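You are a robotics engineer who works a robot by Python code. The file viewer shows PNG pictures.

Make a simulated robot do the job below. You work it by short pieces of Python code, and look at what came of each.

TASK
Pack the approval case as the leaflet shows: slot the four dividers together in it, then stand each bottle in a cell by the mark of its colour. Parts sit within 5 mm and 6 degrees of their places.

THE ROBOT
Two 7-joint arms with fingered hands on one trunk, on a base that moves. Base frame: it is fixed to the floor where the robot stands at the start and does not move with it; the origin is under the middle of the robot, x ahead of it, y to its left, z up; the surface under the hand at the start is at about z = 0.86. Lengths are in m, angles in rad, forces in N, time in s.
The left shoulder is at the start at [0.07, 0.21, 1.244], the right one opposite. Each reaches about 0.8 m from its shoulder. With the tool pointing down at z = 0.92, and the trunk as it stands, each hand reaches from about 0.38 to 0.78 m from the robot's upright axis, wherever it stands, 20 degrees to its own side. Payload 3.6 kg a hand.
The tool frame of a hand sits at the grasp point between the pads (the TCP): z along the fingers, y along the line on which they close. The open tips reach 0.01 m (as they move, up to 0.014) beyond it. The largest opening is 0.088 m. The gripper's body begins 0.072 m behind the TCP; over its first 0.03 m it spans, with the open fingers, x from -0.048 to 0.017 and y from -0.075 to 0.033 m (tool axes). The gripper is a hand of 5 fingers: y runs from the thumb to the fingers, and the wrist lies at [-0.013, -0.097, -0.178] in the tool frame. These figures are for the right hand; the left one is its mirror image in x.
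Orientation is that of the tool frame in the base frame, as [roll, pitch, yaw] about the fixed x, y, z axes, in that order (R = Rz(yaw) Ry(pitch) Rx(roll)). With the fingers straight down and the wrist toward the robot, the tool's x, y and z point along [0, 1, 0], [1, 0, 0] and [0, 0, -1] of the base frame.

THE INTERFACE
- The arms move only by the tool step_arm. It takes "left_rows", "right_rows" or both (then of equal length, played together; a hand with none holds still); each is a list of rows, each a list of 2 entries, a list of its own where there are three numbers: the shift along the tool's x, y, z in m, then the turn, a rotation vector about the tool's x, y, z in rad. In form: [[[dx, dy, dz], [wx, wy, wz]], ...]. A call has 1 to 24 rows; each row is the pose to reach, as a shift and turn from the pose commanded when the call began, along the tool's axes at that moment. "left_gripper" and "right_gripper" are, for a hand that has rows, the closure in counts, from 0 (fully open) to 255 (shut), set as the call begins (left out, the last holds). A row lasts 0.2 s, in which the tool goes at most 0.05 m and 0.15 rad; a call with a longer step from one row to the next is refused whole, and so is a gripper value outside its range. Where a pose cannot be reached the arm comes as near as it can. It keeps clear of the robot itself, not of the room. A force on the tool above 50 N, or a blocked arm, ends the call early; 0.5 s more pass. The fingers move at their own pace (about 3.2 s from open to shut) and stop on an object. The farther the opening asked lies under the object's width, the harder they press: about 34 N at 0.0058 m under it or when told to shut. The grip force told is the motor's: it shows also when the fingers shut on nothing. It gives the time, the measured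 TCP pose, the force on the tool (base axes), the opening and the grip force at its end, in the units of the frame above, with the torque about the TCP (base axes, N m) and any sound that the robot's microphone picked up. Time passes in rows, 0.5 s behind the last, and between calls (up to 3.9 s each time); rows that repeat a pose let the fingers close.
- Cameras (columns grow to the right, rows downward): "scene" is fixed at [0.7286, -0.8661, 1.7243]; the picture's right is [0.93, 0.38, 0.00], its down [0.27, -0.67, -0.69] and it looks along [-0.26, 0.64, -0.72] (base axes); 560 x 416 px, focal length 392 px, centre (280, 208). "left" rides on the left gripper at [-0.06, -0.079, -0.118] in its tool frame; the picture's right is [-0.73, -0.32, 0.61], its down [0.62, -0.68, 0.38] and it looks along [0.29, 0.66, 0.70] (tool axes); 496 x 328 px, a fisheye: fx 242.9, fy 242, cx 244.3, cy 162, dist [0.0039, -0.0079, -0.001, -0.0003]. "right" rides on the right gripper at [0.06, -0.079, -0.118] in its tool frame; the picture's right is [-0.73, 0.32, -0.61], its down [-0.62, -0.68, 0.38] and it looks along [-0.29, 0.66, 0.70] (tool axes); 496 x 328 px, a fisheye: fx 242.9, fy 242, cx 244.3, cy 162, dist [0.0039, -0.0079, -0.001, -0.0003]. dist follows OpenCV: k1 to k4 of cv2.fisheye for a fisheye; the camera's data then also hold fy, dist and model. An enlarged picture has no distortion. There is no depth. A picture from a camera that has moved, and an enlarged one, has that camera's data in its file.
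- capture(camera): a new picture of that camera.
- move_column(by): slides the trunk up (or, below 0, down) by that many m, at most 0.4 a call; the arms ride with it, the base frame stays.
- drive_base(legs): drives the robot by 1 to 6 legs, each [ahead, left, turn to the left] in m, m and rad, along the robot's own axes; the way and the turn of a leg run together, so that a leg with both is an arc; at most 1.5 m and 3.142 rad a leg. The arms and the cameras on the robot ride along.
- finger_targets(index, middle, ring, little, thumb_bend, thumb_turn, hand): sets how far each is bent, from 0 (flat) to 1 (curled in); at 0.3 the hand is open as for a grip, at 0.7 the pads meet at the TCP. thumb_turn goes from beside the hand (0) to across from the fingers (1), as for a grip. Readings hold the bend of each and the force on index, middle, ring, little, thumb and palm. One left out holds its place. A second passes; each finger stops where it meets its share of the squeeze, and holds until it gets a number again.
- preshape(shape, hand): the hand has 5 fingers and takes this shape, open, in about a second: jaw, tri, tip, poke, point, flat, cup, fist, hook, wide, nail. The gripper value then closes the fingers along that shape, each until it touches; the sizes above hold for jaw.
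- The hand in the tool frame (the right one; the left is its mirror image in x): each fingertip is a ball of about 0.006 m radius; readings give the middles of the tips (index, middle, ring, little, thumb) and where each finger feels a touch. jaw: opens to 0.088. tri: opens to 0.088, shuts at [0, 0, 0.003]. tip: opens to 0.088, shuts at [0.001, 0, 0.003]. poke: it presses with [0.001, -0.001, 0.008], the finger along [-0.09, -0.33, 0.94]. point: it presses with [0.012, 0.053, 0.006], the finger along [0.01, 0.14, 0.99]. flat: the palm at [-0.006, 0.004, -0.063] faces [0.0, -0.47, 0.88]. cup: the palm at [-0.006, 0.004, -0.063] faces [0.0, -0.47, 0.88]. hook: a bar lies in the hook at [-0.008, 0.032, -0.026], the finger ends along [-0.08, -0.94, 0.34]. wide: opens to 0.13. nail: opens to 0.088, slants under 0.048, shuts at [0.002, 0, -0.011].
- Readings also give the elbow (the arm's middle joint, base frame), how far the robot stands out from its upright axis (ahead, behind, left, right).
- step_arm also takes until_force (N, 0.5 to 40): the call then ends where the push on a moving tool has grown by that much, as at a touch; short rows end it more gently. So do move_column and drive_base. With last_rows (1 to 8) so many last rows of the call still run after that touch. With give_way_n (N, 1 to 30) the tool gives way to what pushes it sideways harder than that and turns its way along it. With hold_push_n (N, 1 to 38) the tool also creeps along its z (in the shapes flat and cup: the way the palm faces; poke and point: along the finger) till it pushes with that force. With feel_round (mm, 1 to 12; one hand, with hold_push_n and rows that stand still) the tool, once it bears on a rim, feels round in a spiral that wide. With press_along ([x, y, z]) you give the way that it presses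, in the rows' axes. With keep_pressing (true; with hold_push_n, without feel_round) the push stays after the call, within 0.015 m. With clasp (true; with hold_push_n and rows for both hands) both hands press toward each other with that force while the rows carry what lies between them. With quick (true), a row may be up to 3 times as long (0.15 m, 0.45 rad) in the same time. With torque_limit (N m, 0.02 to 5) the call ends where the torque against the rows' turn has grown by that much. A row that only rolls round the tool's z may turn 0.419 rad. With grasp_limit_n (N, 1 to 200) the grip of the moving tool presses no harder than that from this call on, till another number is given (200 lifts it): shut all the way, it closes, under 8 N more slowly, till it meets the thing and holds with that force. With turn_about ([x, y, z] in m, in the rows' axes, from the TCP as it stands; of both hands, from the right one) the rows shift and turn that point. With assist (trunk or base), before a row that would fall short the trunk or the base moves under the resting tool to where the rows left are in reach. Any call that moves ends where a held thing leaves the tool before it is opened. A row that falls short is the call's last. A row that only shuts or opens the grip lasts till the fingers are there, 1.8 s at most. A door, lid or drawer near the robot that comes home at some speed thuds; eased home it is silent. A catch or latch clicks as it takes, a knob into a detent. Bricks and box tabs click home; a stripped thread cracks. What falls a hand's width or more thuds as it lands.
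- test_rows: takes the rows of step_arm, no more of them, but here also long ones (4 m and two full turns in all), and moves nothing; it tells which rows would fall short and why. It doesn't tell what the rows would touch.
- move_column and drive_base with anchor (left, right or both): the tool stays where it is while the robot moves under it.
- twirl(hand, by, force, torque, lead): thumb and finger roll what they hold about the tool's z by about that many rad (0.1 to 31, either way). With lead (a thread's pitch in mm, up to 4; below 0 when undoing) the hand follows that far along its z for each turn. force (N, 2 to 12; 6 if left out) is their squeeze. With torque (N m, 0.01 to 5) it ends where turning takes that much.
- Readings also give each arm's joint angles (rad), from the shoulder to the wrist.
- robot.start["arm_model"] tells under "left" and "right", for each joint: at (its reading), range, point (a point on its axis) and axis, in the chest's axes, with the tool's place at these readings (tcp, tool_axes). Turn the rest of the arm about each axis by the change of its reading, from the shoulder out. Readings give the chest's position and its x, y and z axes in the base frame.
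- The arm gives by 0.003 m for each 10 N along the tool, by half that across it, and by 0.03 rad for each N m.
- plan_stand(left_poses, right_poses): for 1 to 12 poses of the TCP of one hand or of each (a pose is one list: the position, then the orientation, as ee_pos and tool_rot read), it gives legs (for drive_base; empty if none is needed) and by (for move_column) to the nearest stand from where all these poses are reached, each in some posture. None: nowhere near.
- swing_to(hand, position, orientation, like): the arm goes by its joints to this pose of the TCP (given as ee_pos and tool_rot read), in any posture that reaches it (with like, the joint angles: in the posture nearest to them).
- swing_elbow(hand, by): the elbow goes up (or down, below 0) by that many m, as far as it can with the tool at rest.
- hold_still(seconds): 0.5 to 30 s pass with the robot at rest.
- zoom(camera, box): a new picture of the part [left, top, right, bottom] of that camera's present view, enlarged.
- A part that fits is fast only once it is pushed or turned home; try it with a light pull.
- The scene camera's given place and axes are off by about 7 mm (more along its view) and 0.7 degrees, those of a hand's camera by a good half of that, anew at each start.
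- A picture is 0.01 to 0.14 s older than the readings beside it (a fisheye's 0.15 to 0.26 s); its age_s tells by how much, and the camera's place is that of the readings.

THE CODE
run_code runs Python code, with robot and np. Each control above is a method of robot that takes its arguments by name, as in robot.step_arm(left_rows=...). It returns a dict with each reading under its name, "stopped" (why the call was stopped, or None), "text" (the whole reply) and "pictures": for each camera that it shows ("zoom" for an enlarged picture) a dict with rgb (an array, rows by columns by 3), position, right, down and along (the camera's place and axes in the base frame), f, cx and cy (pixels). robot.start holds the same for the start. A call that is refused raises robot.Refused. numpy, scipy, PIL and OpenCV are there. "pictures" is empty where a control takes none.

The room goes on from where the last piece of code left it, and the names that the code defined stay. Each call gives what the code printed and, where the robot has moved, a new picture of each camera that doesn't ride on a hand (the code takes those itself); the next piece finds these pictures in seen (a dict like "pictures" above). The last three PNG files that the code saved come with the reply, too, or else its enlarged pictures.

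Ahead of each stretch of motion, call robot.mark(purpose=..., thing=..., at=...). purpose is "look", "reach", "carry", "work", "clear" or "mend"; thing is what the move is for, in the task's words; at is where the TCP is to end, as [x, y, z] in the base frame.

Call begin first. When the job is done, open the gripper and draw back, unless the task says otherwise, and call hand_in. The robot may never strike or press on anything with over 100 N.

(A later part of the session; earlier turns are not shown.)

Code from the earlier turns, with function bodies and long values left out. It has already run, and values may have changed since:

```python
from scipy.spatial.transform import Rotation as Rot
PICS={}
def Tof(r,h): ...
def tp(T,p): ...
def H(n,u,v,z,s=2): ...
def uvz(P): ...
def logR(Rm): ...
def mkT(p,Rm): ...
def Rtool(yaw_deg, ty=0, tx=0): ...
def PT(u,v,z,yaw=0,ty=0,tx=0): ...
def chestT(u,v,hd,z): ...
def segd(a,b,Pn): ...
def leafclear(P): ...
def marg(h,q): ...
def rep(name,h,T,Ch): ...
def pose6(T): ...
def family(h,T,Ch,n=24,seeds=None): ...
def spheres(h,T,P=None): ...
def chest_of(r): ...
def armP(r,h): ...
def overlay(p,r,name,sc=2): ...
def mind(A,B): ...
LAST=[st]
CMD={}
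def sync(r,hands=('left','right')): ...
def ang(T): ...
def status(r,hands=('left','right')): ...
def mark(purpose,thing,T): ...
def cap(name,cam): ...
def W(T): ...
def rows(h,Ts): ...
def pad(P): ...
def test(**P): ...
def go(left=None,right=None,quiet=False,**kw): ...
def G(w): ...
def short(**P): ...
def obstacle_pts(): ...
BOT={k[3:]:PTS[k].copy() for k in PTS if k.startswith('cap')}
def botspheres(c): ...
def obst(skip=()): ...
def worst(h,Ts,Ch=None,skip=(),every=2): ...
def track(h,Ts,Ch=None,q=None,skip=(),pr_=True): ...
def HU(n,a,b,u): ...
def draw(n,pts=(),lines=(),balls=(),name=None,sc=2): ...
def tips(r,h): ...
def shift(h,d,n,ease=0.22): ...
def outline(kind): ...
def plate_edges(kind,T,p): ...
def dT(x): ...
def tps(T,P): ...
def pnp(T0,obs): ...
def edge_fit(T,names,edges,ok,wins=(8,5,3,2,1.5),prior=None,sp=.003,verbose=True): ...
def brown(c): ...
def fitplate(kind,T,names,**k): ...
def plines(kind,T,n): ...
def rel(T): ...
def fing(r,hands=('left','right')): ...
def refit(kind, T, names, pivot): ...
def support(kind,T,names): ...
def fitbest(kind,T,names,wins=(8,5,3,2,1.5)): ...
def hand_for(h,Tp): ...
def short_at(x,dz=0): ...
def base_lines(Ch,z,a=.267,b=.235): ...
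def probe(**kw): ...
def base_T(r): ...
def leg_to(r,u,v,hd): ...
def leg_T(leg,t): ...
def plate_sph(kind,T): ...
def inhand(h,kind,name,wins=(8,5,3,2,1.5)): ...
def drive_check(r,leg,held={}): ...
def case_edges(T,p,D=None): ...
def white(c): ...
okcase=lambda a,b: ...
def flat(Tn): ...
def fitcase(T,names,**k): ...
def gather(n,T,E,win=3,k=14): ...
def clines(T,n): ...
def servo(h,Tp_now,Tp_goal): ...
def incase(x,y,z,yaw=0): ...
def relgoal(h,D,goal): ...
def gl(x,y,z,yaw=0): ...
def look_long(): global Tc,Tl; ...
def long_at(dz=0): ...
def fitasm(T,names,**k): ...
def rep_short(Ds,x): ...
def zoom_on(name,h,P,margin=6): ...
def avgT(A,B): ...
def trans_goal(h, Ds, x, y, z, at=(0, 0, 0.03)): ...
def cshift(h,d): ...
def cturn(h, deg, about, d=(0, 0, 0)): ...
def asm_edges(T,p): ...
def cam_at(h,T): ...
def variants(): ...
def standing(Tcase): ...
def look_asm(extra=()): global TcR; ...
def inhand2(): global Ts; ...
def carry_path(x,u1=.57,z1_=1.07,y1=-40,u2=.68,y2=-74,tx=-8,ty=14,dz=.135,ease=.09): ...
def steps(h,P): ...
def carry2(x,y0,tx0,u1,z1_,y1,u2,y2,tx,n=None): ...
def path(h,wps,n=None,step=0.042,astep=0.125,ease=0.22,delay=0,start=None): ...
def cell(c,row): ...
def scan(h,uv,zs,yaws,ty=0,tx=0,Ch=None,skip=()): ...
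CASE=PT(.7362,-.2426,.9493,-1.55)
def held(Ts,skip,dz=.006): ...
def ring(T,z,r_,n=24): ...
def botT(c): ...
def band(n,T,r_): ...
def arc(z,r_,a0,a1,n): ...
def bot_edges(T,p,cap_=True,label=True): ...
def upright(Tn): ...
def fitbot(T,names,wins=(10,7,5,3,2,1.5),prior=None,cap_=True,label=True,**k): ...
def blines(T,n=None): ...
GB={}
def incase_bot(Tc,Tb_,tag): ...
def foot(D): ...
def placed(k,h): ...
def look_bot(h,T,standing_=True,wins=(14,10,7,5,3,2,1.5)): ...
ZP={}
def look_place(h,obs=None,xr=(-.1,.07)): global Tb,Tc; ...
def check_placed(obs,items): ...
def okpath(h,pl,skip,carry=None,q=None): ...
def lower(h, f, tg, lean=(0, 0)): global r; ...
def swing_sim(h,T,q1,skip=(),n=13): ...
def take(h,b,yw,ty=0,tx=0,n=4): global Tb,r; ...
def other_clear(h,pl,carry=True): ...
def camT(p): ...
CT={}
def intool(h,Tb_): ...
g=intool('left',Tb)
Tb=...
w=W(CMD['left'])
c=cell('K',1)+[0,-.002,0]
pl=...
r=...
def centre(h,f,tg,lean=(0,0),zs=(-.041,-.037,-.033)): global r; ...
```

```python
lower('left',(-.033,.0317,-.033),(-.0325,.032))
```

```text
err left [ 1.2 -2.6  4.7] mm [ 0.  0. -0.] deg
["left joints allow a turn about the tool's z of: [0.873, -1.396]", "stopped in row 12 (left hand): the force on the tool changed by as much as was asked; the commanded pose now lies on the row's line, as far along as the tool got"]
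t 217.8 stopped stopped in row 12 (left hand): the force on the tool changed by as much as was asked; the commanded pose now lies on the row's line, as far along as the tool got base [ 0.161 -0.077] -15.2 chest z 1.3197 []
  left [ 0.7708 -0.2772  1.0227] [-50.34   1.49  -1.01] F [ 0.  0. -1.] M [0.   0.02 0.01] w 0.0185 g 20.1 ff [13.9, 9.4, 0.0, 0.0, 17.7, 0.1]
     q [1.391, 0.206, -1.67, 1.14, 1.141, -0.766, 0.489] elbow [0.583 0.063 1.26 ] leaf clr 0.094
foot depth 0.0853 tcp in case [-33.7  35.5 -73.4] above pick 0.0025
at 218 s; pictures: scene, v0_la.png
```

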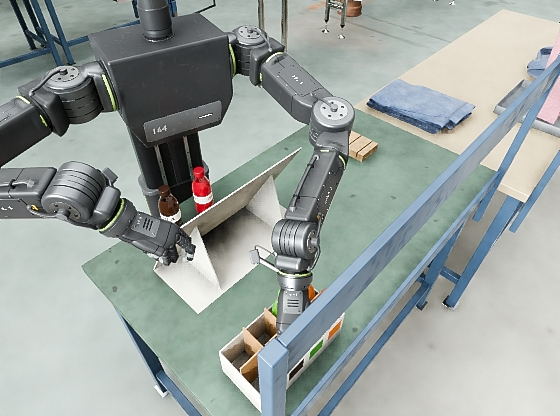

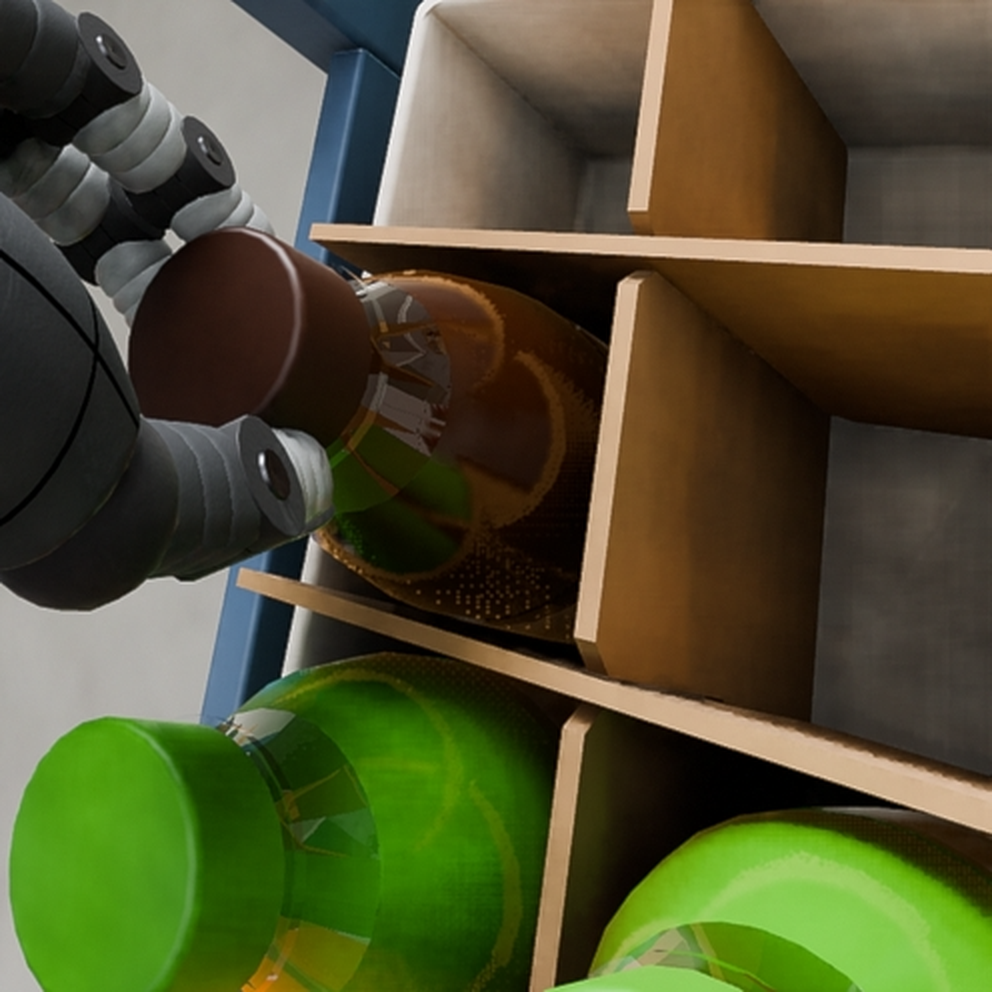

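```python
placed('K1','left')
w=W(CMD['left']);b=uvz(BOT['R1']);yw=-105
pl=path('left',[(w[0],w[1],1.055,-50.3,1.5,-1),(w[0]-.03,w[1]+.035,1.10,-57,0,0),(b[0]+.05,b[1]-.035,1.105,-96,-4,0),(b[0]+.002,b[1]-.001,1.06,yw,-4,0)])
if okpath('left',pl,('K1','R1')) and other_clear('left',pl,False)>.02:
    mark('clear','cola bottle',PT(w[0],w[1],1.06))
    r=go(left=[CMD['left']]*2,left_gripper=G(.050));print(r['left_width'])
    if max(r['left_finger forces'])<1:
        mark('reach','red bottle',PT(b[0],b[1],1.019))
        r=go(left=pl);sync(r,['left'])
        Tb=look_bot('left',botT(BOT['R1']))
        check_placed('right',[('G',1),('G',-1),('O',1),('O',-1)])
```

```text
left 13 [0.039 0.119] min hand/arm/err/marg [0.0155 0.0874 0.     0.4118] at [ 0  0 11  9] err 0.0001 held 1 (13, ['every row is in reach']) [ 1.32  1.   -1.55  2.03  1.81 -0.96 -0.67]
to other arm: hand 0.080 bottle 1.000
  err left [-0.6  0.1  0.2] mm [-0.15  0.1   0.11] deg
["left joints allow a turn about the tool's z of: [0.873, -1.396]"]
t 219.8 stopped None base [ 0.161 -0.077] -15.2 chest z 1.3193 []
  left [ 0.7702 -0.2771  1.0229] [-50.23   1.32  -1.07] F [-0.   0.6 -0.5] M [0.02 0.03 0.01] w 0.0496 g 0.1 ff [0.1, 0.0, 0.1, 0.0, 0.0, 0.0]
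     q [1.391, 0.206, -1.67, 1.14, 1.14, -0.766, 0.489] elbow [0.583 0.063 1.26 ] leaf clr 0.093
0.0496
  err left [-2.3 -0.1  0.2] mm [-0.07 -0.15  0.17] deg
["left joints allow a turn about the tool's z of: [2.443, -3.316]"]
t 223.5 stopped None base [ 0.161 -0.077] -15.2 chest z 1.3177 []
  left [ 0.5771 -0.0655  1.0602] [-104.83   -3.84   -0.03] F [-0.5 -0.1 -0.1] M [0. 0. 0.] w 0.0496 g 0.0 ff [0.1, 0.0, 0.0, 0.0, 0.1, 0.0]
     q [1.314, 1.002, -1.532, 2.046, 1.799, -0.963, -0.656] elbow [0.523 0.293 1.272] leaf clr 0.111
edges [(152, 0.21)] sd mm/deg [0.19 0.08 0.35] [0.02 0.03 1.58]
 bottle top [ 0.5766 -0.0661  1.0261] foot [ 0.5766 -0.0663  0.8611] | in tool: top [ 1.9  0.7 34.1] foot [ 13.    0.8 198.7]
edges [(129, 0.05)] sd mm/deg [0.1  0.1  0.17] [0.07 0.08 0.06]
case [ 0.7358 -0.2428  0.9506 -1.5705 -0.1237 -0.2317]
  G1 top [ 29.2  29.2 -80.8] foot [29.7 28.8 84.2]
  G-1 top [ 30.7 -34.6 -83.8] foot [ 31.1 -35.2  81.2]
  O1 top [ 94.2  32.1 -81.2] foot [96.4 35.7 83.7]
  O-1 top [ 89.8 -34.1 -84.2] foot [ 90.3 -34.7  80.8]
at 224 s; pictures: scene, d_la.png, d_rc.png
```

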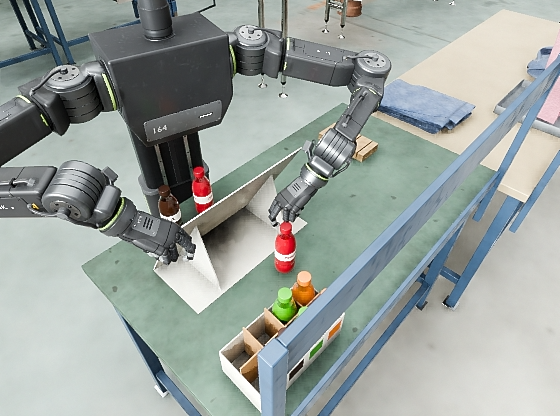

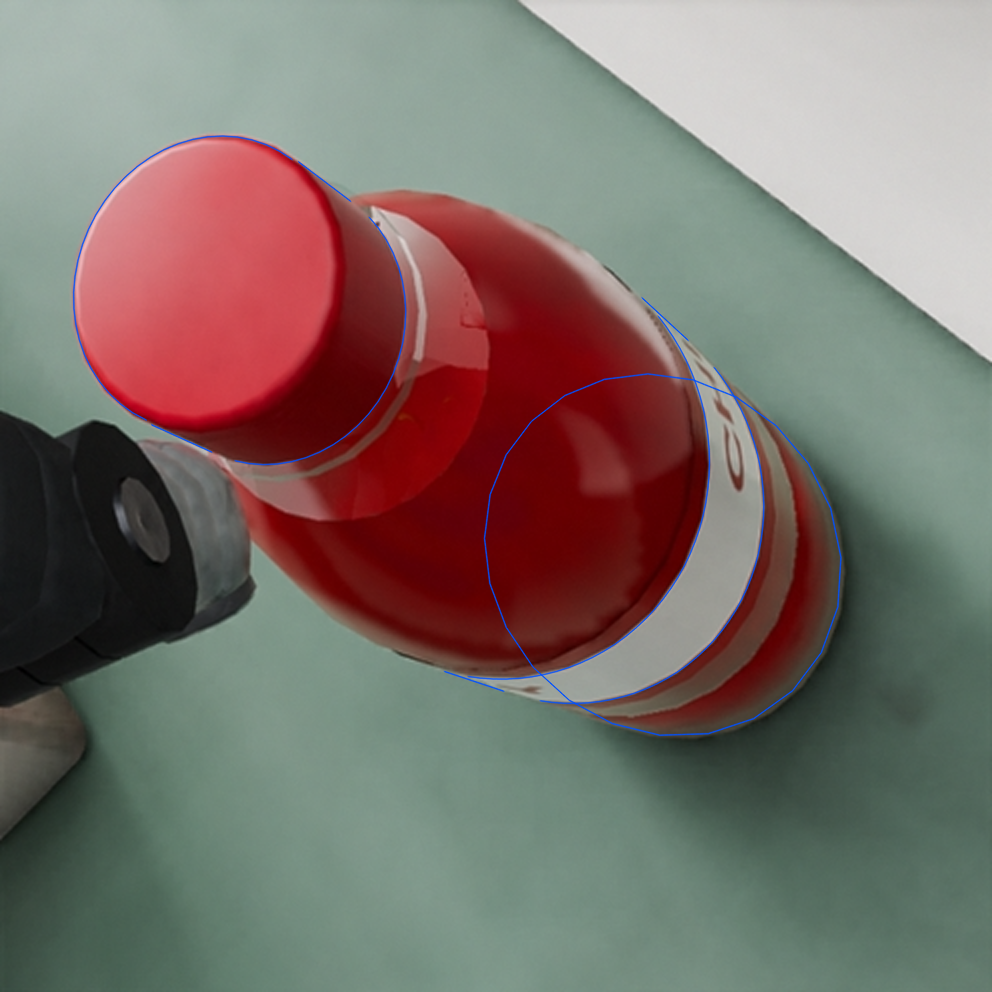

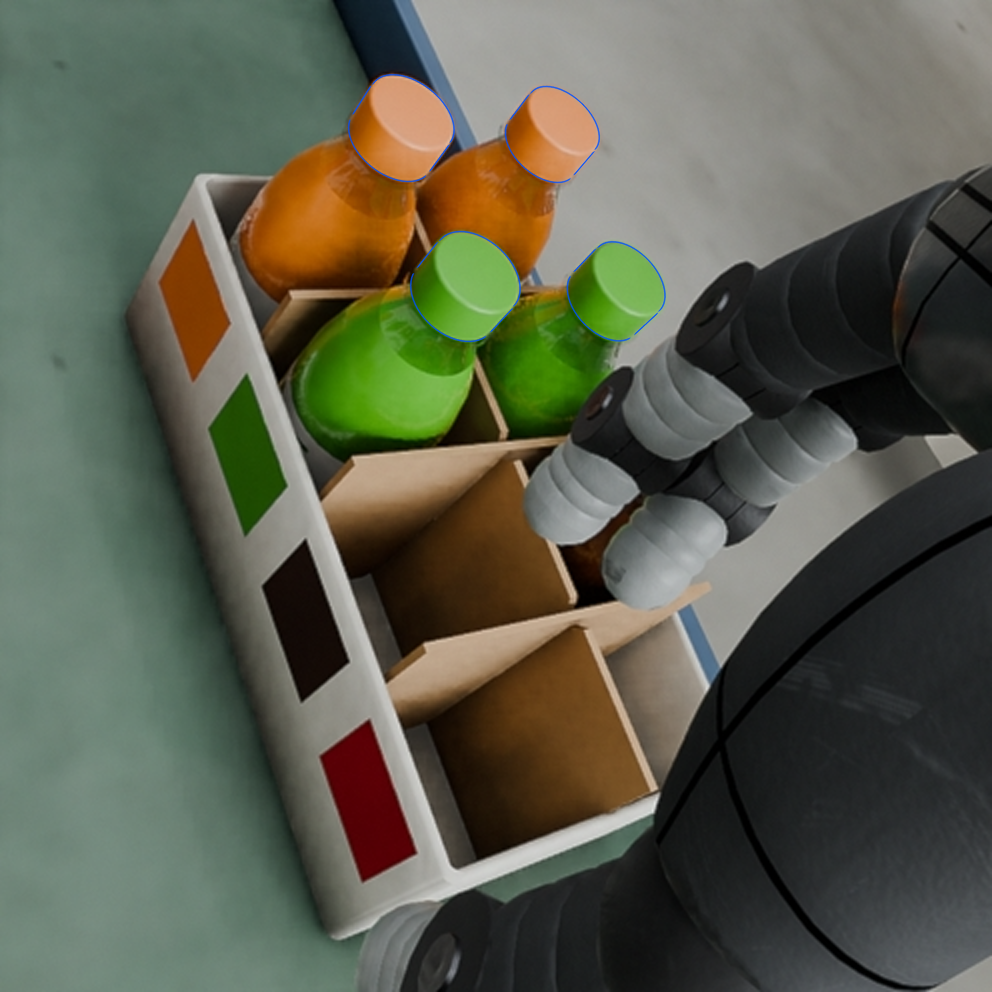

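```python
def capoff(h): return tp(np.linalg.inv(Tof(LAST[0],h))@Tb,(0,0,.010))
def close_on(h):
    global r,Tb
    r=go(**{h:[CMD[h]]*6,h+'_gripper':255},grasp_limit_n=20);sync(r,[h]);fing(r,[h])
    Tb=look_bot(h,Tb,False);GB[h]=np.linalg.inv(CMD[h])@Tb;ZP[h]=CMD[h][2,3];print('  cap in tool',(capoff(h)*1000).round(1))
def take(h,b,yw,ty=0,tx=0,n=4):
    global r,Tb
    w=W(CMD[h]);pl=path(h,[(b[0],b[1],min(w[2]-.01,1.04),yw,ty,tx),(b[0],b[1],1.0192,yw,ty,tx)],n=n)
    r=go(**{h:pl,h+'_gripper':G(.046)});sync(r,[h]);Tb=look_bot(h,PT(b[0],b[1],1.026));e=capoff(h);print('  cap in tool',(e*1000).round(1))
    if abs(e[0])>.0015 or abs(e[1])>.004 or abs(CMD[h][2,3]-1.0192)>.003: print('not centred');return False
    close_on(h);return True
take('left',(.5764,-.0665),-105,-4)
```

```text
err left [-2.5  0.9 -2.8] mm [-0.07 -0.15  0.17] deg
["left joints allow a turn about the tool's z of: [2.618, -3.142]"]
t 224.9 stopped None base [ 0.161 -0.077] -15.2 chest z 1.3177 []
  left [ 0.5739 -0.0656  1.0164] [-104.83   -3.84   -0.03] F [ 0.2  0.6 -0.6] M [ 0.03 -0.02  0.  ] w 0.0451 g 0.0 ff [0.0, 0.0, 0.0, 0.1, 0.1, 0.0]
     q [1.225, 0.979, -1.564, 2.005, 1.735, -0.895, -0.698] elbow [0.519 0.289 1.254] leaf clr 0.085
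edges [(147, 0.18)] sd mm/deg [0.22 0.07 0.31] [0.02 0.04 1.22]
 bottle top [ 0.5768 -0.0647  1.0255] foot [ 0.5769 -0.0652  0.8605] | in tool: top [ 2.  -1.6 -9.2] foot [ 13.2  -1.2 155.4]
  cap in tool [ 2.6 -1.6  0.8]
not centred
at 225 s; pictures: scene, d_la.png
```

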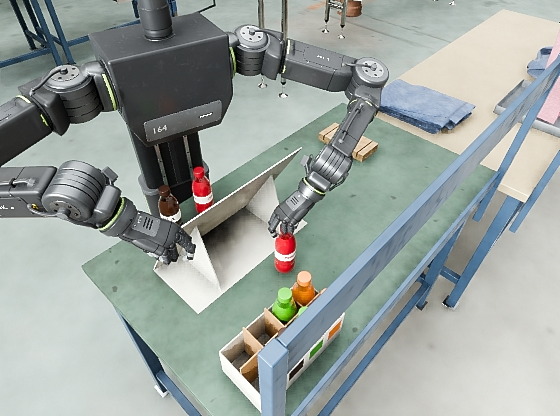

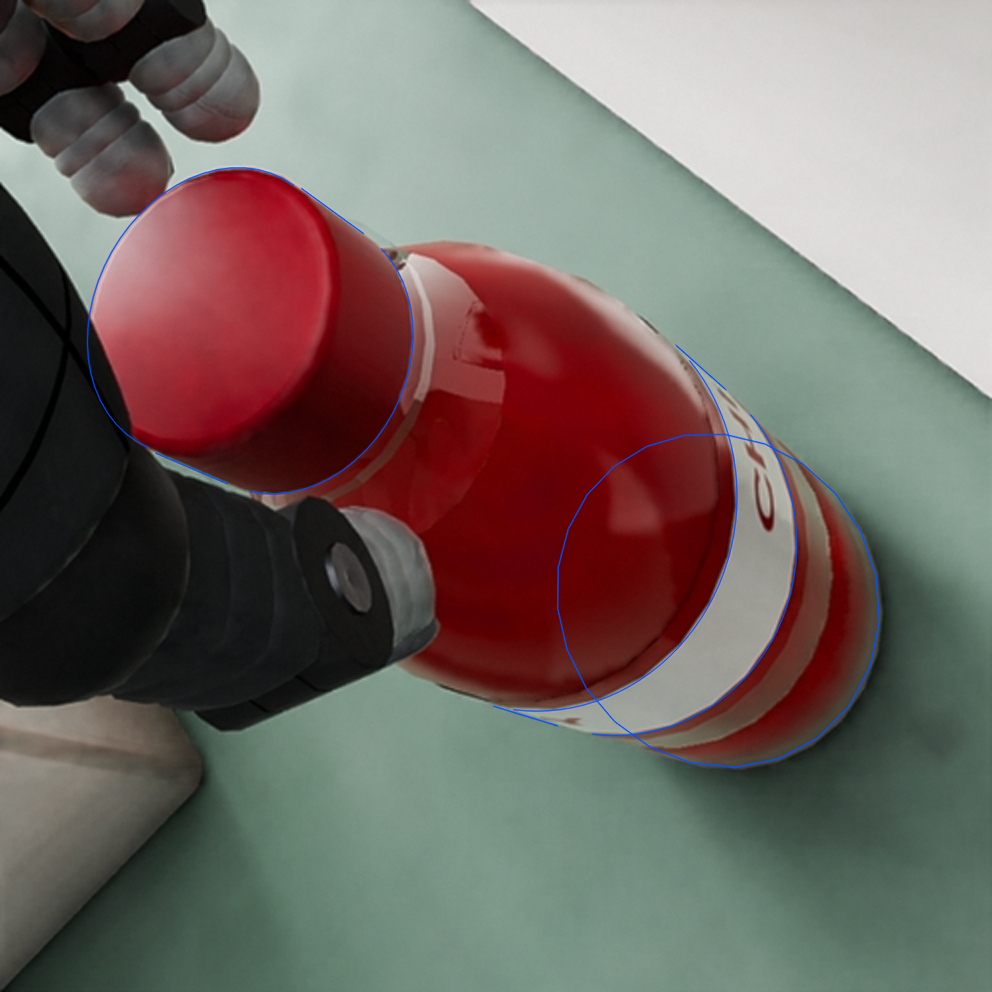

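```python
for h,sx in (('left',-1),('right',1)):
    cap(h[0]+'tmp',h);M=np.linalg.inv(Tof(LAST[0],h))@camT(PICS[h[0]+'tmp']);print(h,(M[:3,3]*1000).round(1),np.degrees(logR(CT[h][:3,:3].T@M[:3,:3])).round(2))
    CT[h][:3,3]=[.06*sx,-.079,-.118]
print((tp(intool('left',Tb),(0,0,.01))*1000).round(1))
```

```text
left [ -57.3  -79.3 -118.9] [-0.04 -0.04 -0.07]
right [  60.1  -80.5 -119.2] [ 0.09 -0.04  0.15]
[-0.2 -1.2  1.6]
at 225 s; pictures: none, as the robot has not moved
```

```python
def capoff(h): return tp(intool(h,Tb),(0,0,.010))
close_on('left')
```

```text
err left [-0.1  0.1 -0.2] mm [0. 0. 0.] deg
["left joints allow a turn about the tool's z of: [2.618, -3.142]"]
t 227.4 stopped None base [ 0.161 -0.077] -15.2 chest z 1.3177 []
  left [ 0.5738 -0.0655  1.0162] [-104.83   -3.84   -0.03] F [ 0.8  0.2 -0.4] M [-0.04  0.    0.01] w 0.0214 g 20.1 ff [8.8, 8.2, 0.0, 0.0, 18.5, 0.1]
     q [1.225, 0.979, -1.564, 2.005, 1.735, -0.895, -0.7] elbow [0.519 0.289 1.254] leaf clr 0.085
left bend [0.61, 0.61, 1.0, 1.0, 0.58, 1.0] ff [8.8, 8.2, 0.0, 0.0, 18.5, 0.1] 
  tips [[-0.0061, 0.0162, 0.0028], [0.009, 0.0161, 0.0034], [0.0217, -0.006, -0.0545], [0.0315, -0.0069, -0.0593], [-0.0003, -0.018, 0.0018]] 
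  touch [[-0.0058, 0.0129, 0.0028], [0.0072, 0.0139, 0.004], None, None, [0.0003, -0.0143, 0.0023]]
edges [(126, 0.16)] sd mm/deg [0.04 0.24 0.3 ] [0.06 0.03 1.49]
 bottle top [ 0.5769 -0.0664  1.0263] foot [ 0.5767 -0.0656  0.8613] | in tool: top [  2.6   0.1 -10.3] foot [ 13.2  -0.8 154.3]
  cap in tool [0.4 0.5 0.5]
at 227 s; pictures: scene, d_la.png
```

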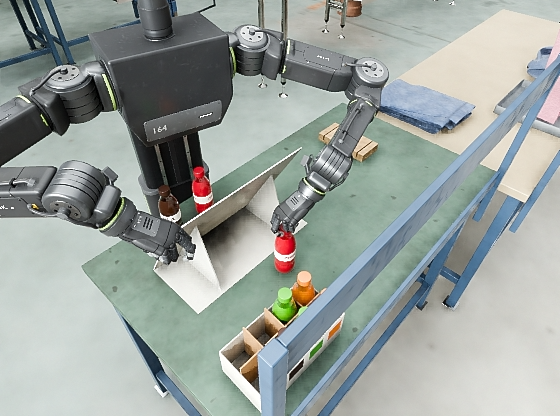

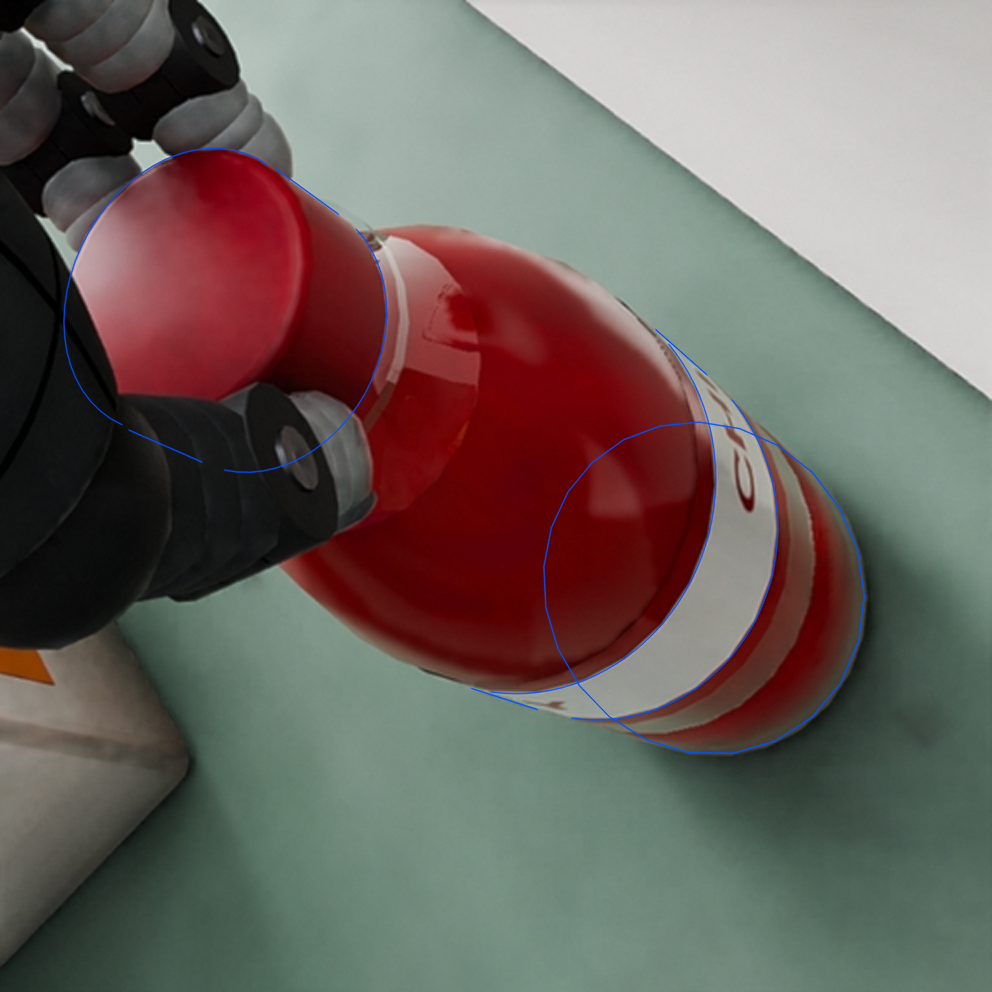

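```python
w=W(CMD['left']);c=cell('R',1)+[0,-.001,0]
pl=path('left',[(w[0]+.002,w[1],1.045,-105,-4),(w[0]+.015,w[1]-.015,1.125,-97,-4),(.635,-.135,1.20,-78,-4),(.70,-.235,1.216,-58,-4),(c[0]-.012,c[1]+.014,1.20,-46,-4),(c[0],c[1],1.148,-45,-4)],n=20)
dn=path('left',[(c[0],c[1],1.021,-45,-4)],start=pl[-1]);other_clear('left',dn);o,q=track('left',pl+dn,skip=('R1',),pr_=False);print(o[-4:],short(left=pl[::2]+dn))
if okpath('left',pl,('R1',),('R1',)) and other_clear('left',pl)>.015:
    mark('carry','red bottle',PT(c[0],c[1],1.021))
    r=go(left=pl);sync(r,['left']);fing(r,['left'])
    D1,_=look_place('left',None,xr=(-.13,.0))
```

```text
to other arm: hand 0.040 bottle 0.155
[[0.0435 0.0861 0.     0.4046]
 [0.0435 0.0864 0.     0.394 ]
 [0.0283 0.0865 0.0001 0.3705]
 [0.0219 0.0826 0.     0.3502]] (14, ['every row is in reach'])
left 20 [0.033 0.098] min hand/arm/err/marg [0.0367 0.0854 0.     0.3467] at [17  0  1  8] err 0.0001 held 0.013 (20, ['every row is in reach']) [ 1.59  0.   -1.59  0.91  1.39 -0.95  0.47]
to other arm: hand 0.070 bottle 0.107
  err left [ 3.8 -2.6 -0.2] mm [-0.15  0.19 -0.25] deg
["left joints allow a turn about the tool's z of: [0.524, -0.873]"]
t 232.2 stopped None base [ 0.161 -0.077] -15.2 chest z 1.318 []
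  left [ 0.7689 -0.3415  1.1478] [-45.24  -4.24   0.02] F [-0.1 -0.8 -3.7] M [-0.01 -0.04 -0.01] w 0.0202 g 20.1 ff [11.2, 11.1, 0.1, 0.0, 19.3, 0.1]
     q [1.595, 0.005, -1.59, 0.902, 1.401, -0.946, 0.452] elbow [ 0.572 -0.     1.324] leaf clr 0.137
left bend [0.61, 0.61, 1.0, 1.0, 0.6, 1.0] ff [11.2, 11.1, 0.1, 0.0, 19.3, 0.1] 
  tips [[-0.0057, 0.0164, 0.0031], [0.0073, 0.0161, 0.003], [0.0207, -0.004, -0.055], [0.0318, -0.0049, -0.0589], [-0.0003, -0.018, 0.0018]] 
  touch [[-0.0048, 0.0138, 0.003], [0.0061, 0.0144, 0.0032], None, None, [-0.0001, -0.0148, 0.0026]]
edges [(129, 0.17)] sd mm/deg [0.04 0.11 0.13] [ 0.05  0.03 11.46]
 bottle top [ 0.7719 -0.3406  1.158 ] foot [ 0.7717 -0.3385  0.993 ] | in tool: top [  2.    1.4 -10.4] foot [ 15.6  -0.1 154.1]
edges [(402, 0.26)] sd mm/deg [0.02 0.03 0.13] [0.06 0.06 0.02]
  case [ 0.7387 -0.2436  0.9497 -1.7172 -0.0025  0.7977]
  own cam top [ -96.    33.2 -208.8] foot [-93.9  35.3 -43.9]
  own cam, fixed case top [ -97.    38.3 -208.7] foot [-94.9  38.1 -43.7]
at 232 s; pictures: scene, d_la.png, d_lb.png
```

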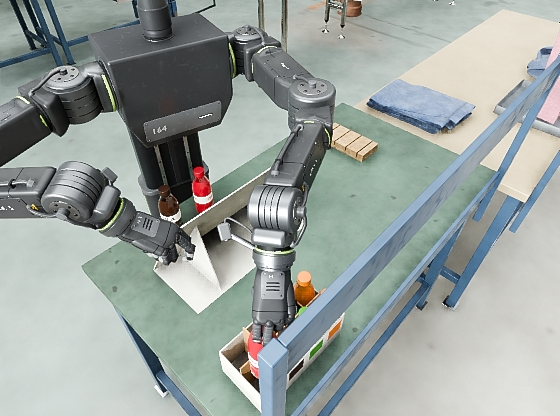

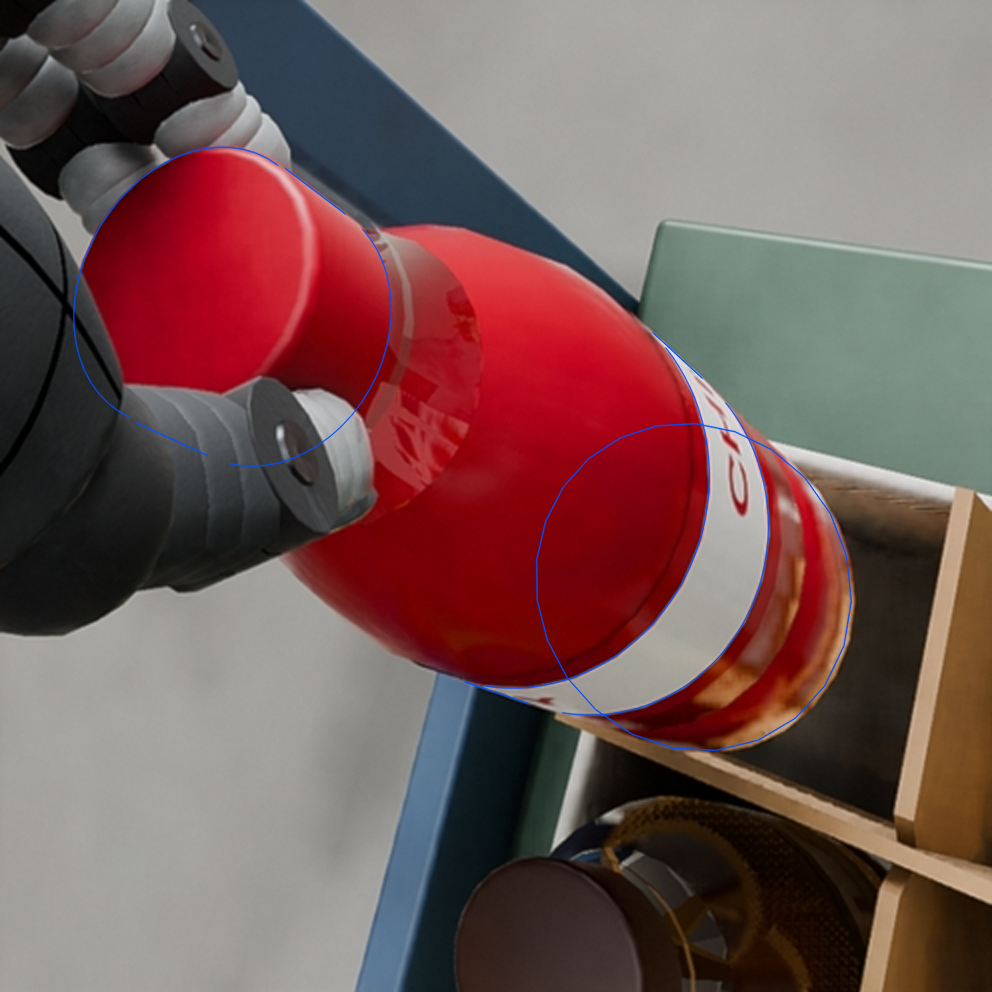

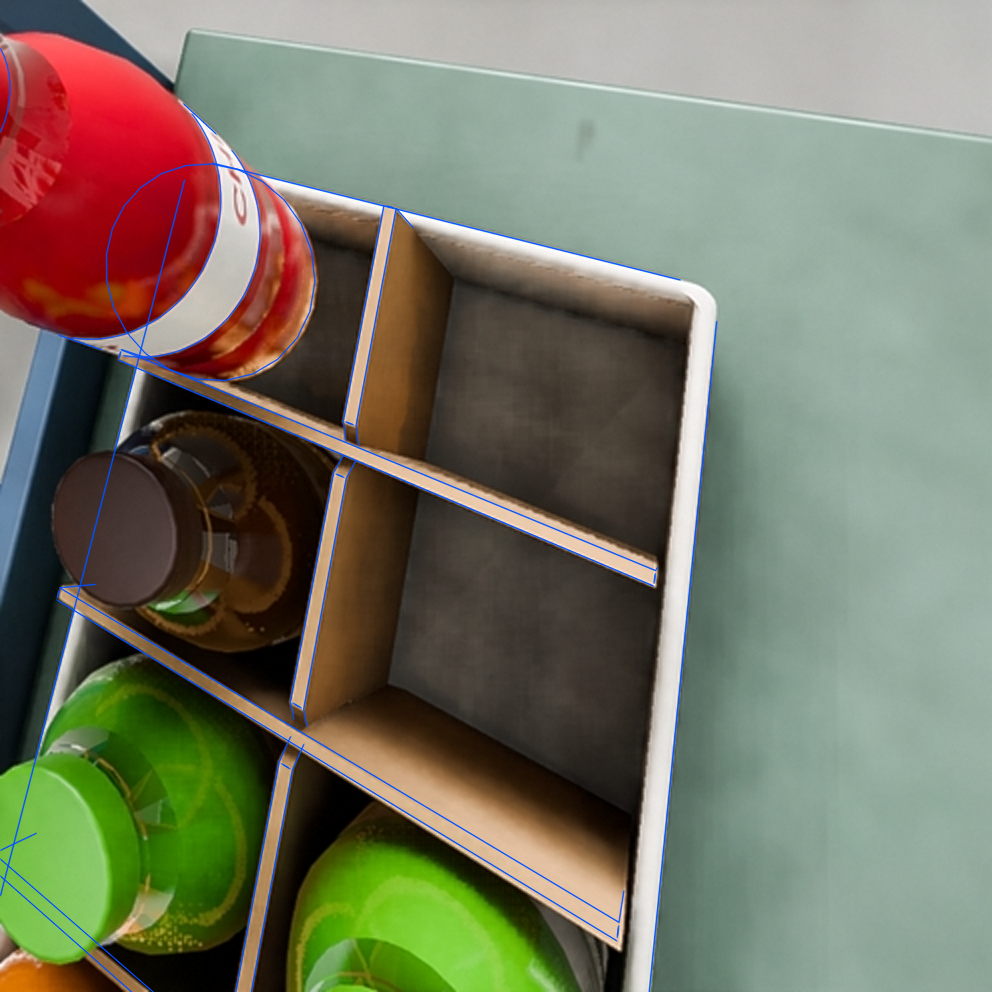

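```python
lower('left',(-.094,.0365,-.043),(-.0945,.0322),lean=(-.0015,0))
```

```text
err left [0.6 0.7 7.7] mm [ 0.28 -0.09  0.07] deg
["left joints allow a turn about the tool's z of: [0.349, -0.873]", "stopped in row 13 (left hand): the force on the tool changed by as much as was asked; the commanded pose now lies on the row's line, as far along as the tool got"]
t 238.4 stopped stopped in row 13 (left hand): the force on the tool changed by as much as was asked; the commanded pose now lies on the row's line, as far along as the tool got base [ 0.161 -0.077] -15.2 chest z 1.3171 []
  left [ 0.7652 -0.3398  1.0225] [-45.19  -4.35  -0.21] F [ 0.4  0.6 -1.5] M [0.02 0.01 0.02] w 0.0203 g 20.2 ff [10.9, 9.9, 0.1, 0.0, 19.6, 0.0]
     q [1.389, -0.026, -1.677, 0.827, 1.288, -0.744, 0.476] elbow [ 0.563 -0.006  1.258] leaf clr 0.088
foot depth 0.0823 tcp in case [-96.4  31.7 -73.2] above pick 0.0063
at 238 s; pictures: scene, v0_la.png
```

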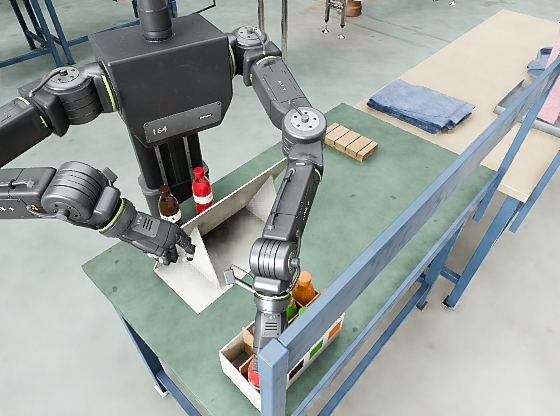

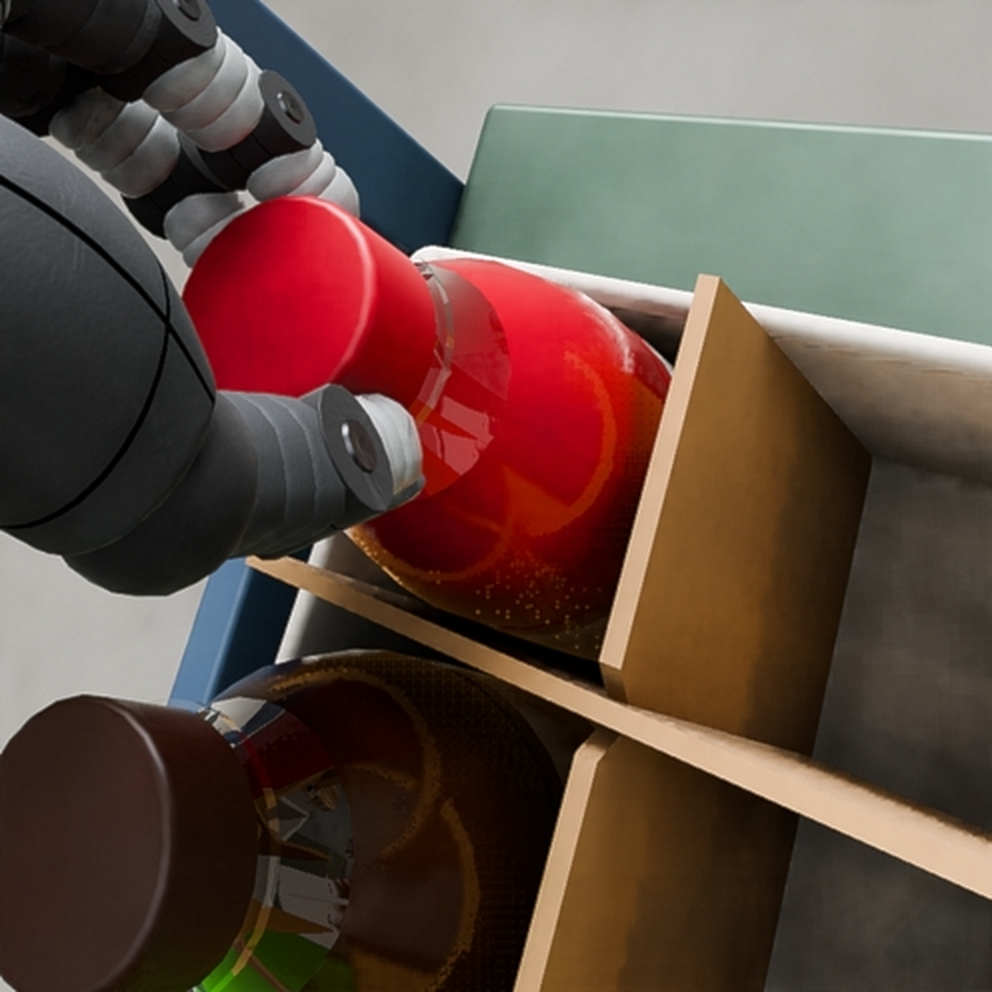

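```python
placed('R1','left')
print('bench legs',[uvz(H('sc',x,y,0,1)).round(2) for x,y in ((50,62),(15,55),(60,48))],[ (k,LAST[0][k]) for k in LAST[0] if 'stands' in k])
w=W(CMD['left']);bR=uvz(BOT['R2']);bK=uvz(BOT['K2'])
Ch0=chest_of(LAST[0]);leg=[-.30,0,0];Mb=base_T(LAST[0])@leg_T(leg,1)@np.linalg.inv(base_T(LAST[0]));Mf=np.linalg.inv(Mb);print(uvz(Mb[:3,3]))
def sim(h,name,pl,Ch,q,skip,carry=False):
    o,q=track(h,pl,Ch=Ch,q=q,skip=skip,pr_=False);print(' ',h,name,len(pl),o.min(0).round(3),'err %.4f'%o[:,2].max(),q.round(2),held(pl,skip).min() if carry else '');return q
yl,yr=-70,45
L1=path('left',[(w[0],w[1],1.055,-45,-4.3),(w[0]-.03,w[1]+.035,1.105,-49,-4),(.60,-.15,1.17,-66,-4),(.565,-.11,1.178,yl,-4)])
q=sim('left','back',L1,Ch0,None,('R1',));other_clear('left',L1,False)
L2=path('left',[(bR[0]+.002,bR[1]+.008,1.09,yl,-4),(bR[0],bR[1],1.06,yl,-4),(bR[0],bR[1],1.019,yl,-4)],start=Mb@L1[-1]);print(W(Mb@L1[-1]))
q=sim('left','take',L2,Mb@Ch0,q,('R2',))
L3=path('left',[(bR[0],bR[1],1.06,yl,-4),(bR[0]+.015,bR[1]+.03,1.315,yl+15,-4)],start=L2[-1])
q=sim('left','lift',L3,Mb@Ch0,q,('R2',),True);c=cell('R',-1);print(W(Mf@L3[-1]))
L4=path('left',[(.63,-.225,1.27,-52,-4),(c[0]-.008,c[1]+.01,1.19,-50,-4),(c[0],c[1],1.15,-50,-4),(c[0],c[1],1.023,-50,-4)],start=Mf@L3[-1])
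q=sim('left','place',L4,Ch0,q,('R2',),True)
print(W(Mb@CMD['right']))
R2_=path('right',[(bK[0]+.002,bK[1]-.012,1.09,yr,6),(bK[0],bK[1],1.06,yr,6),(bK[0],bK[1],1.019,yr,6)],start=Mb@CMD['right'])
q=sim('right','take',R2_,Mb@Ch0,None,('K2',))
R3=path('right',[(bK[0],bK[1],1.06,yr,6),(bK[0]+.015,bK[1]-.06,1.315,yr-10,6)],start=R2_[-1])
q=sim('right','lift',R3,Mb@Ch0,q,('K2',),True);c=cell('K',-1);print(W(Mf@R3[-1]))
R4=path('right',[(.63,-.305,1.27,38,6),(c[0]-.008,c[1]-.003,1.19,40,6),(c[0],c[1],1.15,40,6),(c[0],c[1],1.023,40,6)],start=Mf@R3[-1])
q=sim('right','place',R4,Ch0,q,('K2',),True)
print(min(mind(spheres('right',T),spheres('left',Mb@L1[-1])) for T in R2_+R3),min(mind(np.r_[spheres('right',R3[-1]),botspheres(R3[-1][:3,3])],spheres('left',T)) for T in L2+L3),min(mind(np.r_[spheres('left',Mf@L3[-1]),botspheres((Mf@L3[-1])[:3,3])],spheres('right',T)) for T in R4))
```

```text
bench legs [array([-3.15,  0.64,  0.  ]), array([-3.55,  0.46,  0.  ]), array([-3.39,  0.85,  0.  ])] [('stands out', [0.701, 0.267, 0.267, 0.551])]
[-0.2895  0.0785  0.    ]
  left back 12 [0.025 0.086 0.    0.215] err 0.0001 [ 1.71  0.95 -1.58  2.3   1.48 -0.98  0.47] 
to other arm: hand 0.039 bottle 1.000
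[  0.2755  -0.0315   1.178  -70.      -4.       0.    ]
  left take 6 [0.049 0.181 0.    0.206] err 0.0000 [ 1.37  0.74 -1.79  2.19  0.87 -0.81  0.74] 
  left lift 10 [0.052 0.185 0.    0.157] err 0.0002 [ 2.    0.81 -1.41  2.18  1.7  -1.26  0.79] 0.047
[  0.5608  -0.1274   1.315  -55.      -4.       0.    ]
  left place 14 [0.009 0.097 0.    0.162] err 0.0001 [ 1.45  0.08 -1.79  1.19  1.17 -0.75  0.73] 0.003
[ 0.2654 -0.2832  1.1719 40.3557  5.7296 -0.0913]
  right take 6 [0.057 0.203 0.    0.336] err 0.0000 [ 1.2   0.96 -1.56  2.12  1.23 -0.78  0.18] 
  right lift 10 [0.06  0.209 0.    0.073] err 0.0002 [ 1.76  1.   -1.22  1.98  1.86 -1.34  0.23] 0.053
[ 0.553 -0.33   1.315 35.     6.     0.   ]
  right place 12 [0.01 0.09 0.   0.08] err 0.0001 [ 1.27  0.56 -1.48  1.42  1.52 -0.83 -0.14] 0.002
0.0772599319318144 0.09494106152320868 0.10247536730400908
at 238 s; pictures: none, as the robot has not moved
```

```python
if okpath('left',L1,('R1',)):
    mark('clear','red bottle',L1[-1])
    r=go(left=[CMD['left']]*2,left_gripper=G(.050));print(r['left_width'])
    if max(r['left_finger forces'])<1:
        r=go(left=L1);sync(r);drive_check(r,leg)
        if CMD['left'][2,3]>1.165 and CMD['right'][2,3]>1.16:
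            mark('reach','second cola bottle',PT(bK[0],bK[1],1.019))
            r=robot.drive_base(legs=[leg]);status(r);sync(r)
            Tb=look_bot('left',botT(BOT['R2']));TbR2=Tb
            Tb=look_bot('right',botT(BOT['K2']));TbK2=Tb
```

```text
left 12 [0.04  0.056] min hand/arm/err/marg [0.0246 0.0856 0.     0.2148] at [ 0  0 10 11] err 0.0001 held 1 (12, ['every row is in reach']) [ 1.71  0.95 -1.58  2.3   1.48 -0.98  0.47]
  err left [-2.1  1.1  1. ] mm [ 0.   -0.   -0.11] deg
["left joints allow a turn about the tool's z of: [0.349, -0.873]"]
t 240.8 stopped None base [ 0.161 -0.077] -15.2 chest z 1.3172 []
  left [ 0.7631 -0.3387  1.0235] [-45.3   -4.35  -0.21] F [ 1.   0.2 -0.8] M [0.03 0.   0.01] w 0.05 g 0.1 ff [0.0, 0.0, 0.0, 0.0, 0.0, 0.0]
     q [1.389, -0.017, -1.677, 0.841, 1.285, -0.744, 0.483] elbow [ 0.562 -0.002  1.26 ] leaf clr 0.088
0.05
  err left [-1.8  0.3  0.8] mm [-0.36  0.06 -0.09] deg
["left joints allow a turn about the tool's z of: [1.92, -2.967]"]
t 243.8 stopped None base [ 0.161 -0.077] -15.2 chest z 1.3167 []
  left [ 0.5632 -0.1097  1.1788] [-70.11  -4.18  -0.32] F [ 0.5 -0.4  0.9] M [-0.02 -0.01  0.  ] w 0.0501 g 0.1 ff [0.0, 0.0, 0.1, 0.0, 0.1, 0.0]
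     q [1.682, 0.965, -1.55, 2.313, 1.48, -0.984, 0.471] elbow [0.531 0.284 1.34 ] leaf clr 0.176
0.0 [ 0.161 -0.077] [0.08  0.083]
0.12 [ 0.1248 -0.0672] [0.055 0.062]
0.25 [ 0.0886 -0.0574] [0.044 0.044]
0.38 [ 0.0525 -0.0476] [0.044 0.037]
0.5 [ 0.0163 -0.0378] [0.06  0.052]
0.62 [-0.0199 -0.0279] [0.087 0.08 ]
0.75 [-0.0561 -0.0181] [0.111 0.11 ]
0.88 [-0.0923 -0.0083] [0.139 0.14 ]
1.0 [-0.1285  0.0015] [0.14  0.149]
t 246.0 stopped None base [-0.1301 -0.0005] -14.8 chest z 1.3159 []
  left [ 0.2712 -0.0298  1.1769] [-69.77  -4.41  -0.15] F [-0.3  1.   0. ] M [-0.05 -0.02  0.  ] w 0.0501 g 0.0 ff [0.0, 0.0, 0.0, 0.0, 0.0, 0.0]
     q [1.682, 0.967, -1.55, 2.309, 1.485, -0.984, 0.464] elbow [0.234 0.366 1.339] leaf clr 0.262
  right [ 0.2641 -0.2837  1.1703] [40.58  6.02  0.03] F [-0.9  0.3  0.3] M [ 0.02 -0.01 -0.02] w 0.0506 g 0.1 ff [0.0, 0.0, 0.0, 0.0, 0.0, 0.1]
     q [1.466, 1.152, -1.34, 2.061, 1.726, -1.068, -0.045] elbow [-0.041 -0.518  1.306] leaf clr 0.299
edges [(153, 0.21)] sd mm/deg [0.18 0.05 0.41] [0.02 0.03 1.13]
 bottle top [ 0.2584 -0.0778  1.0264] foot [ 0.2576 -0.0779  0.8614] | in tool: top [-17.   40.1 152.3] foot [ -5.1  39.6 316.9]
edges [(154, 0.21)] sd mm/deg [0.11 0.06 0.23] [ 0.03  0.04 11.46]
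 bottle top [ 0.251  -0.1919  1.0271] foot [ 0.2509 -0.1913  0.8621] | in tool: top [ 62.8  49.8 150.6] foot [ 46.   50.2 314.8]
at 246 s; pictures: scene, d_la.png, d_ra.png
```

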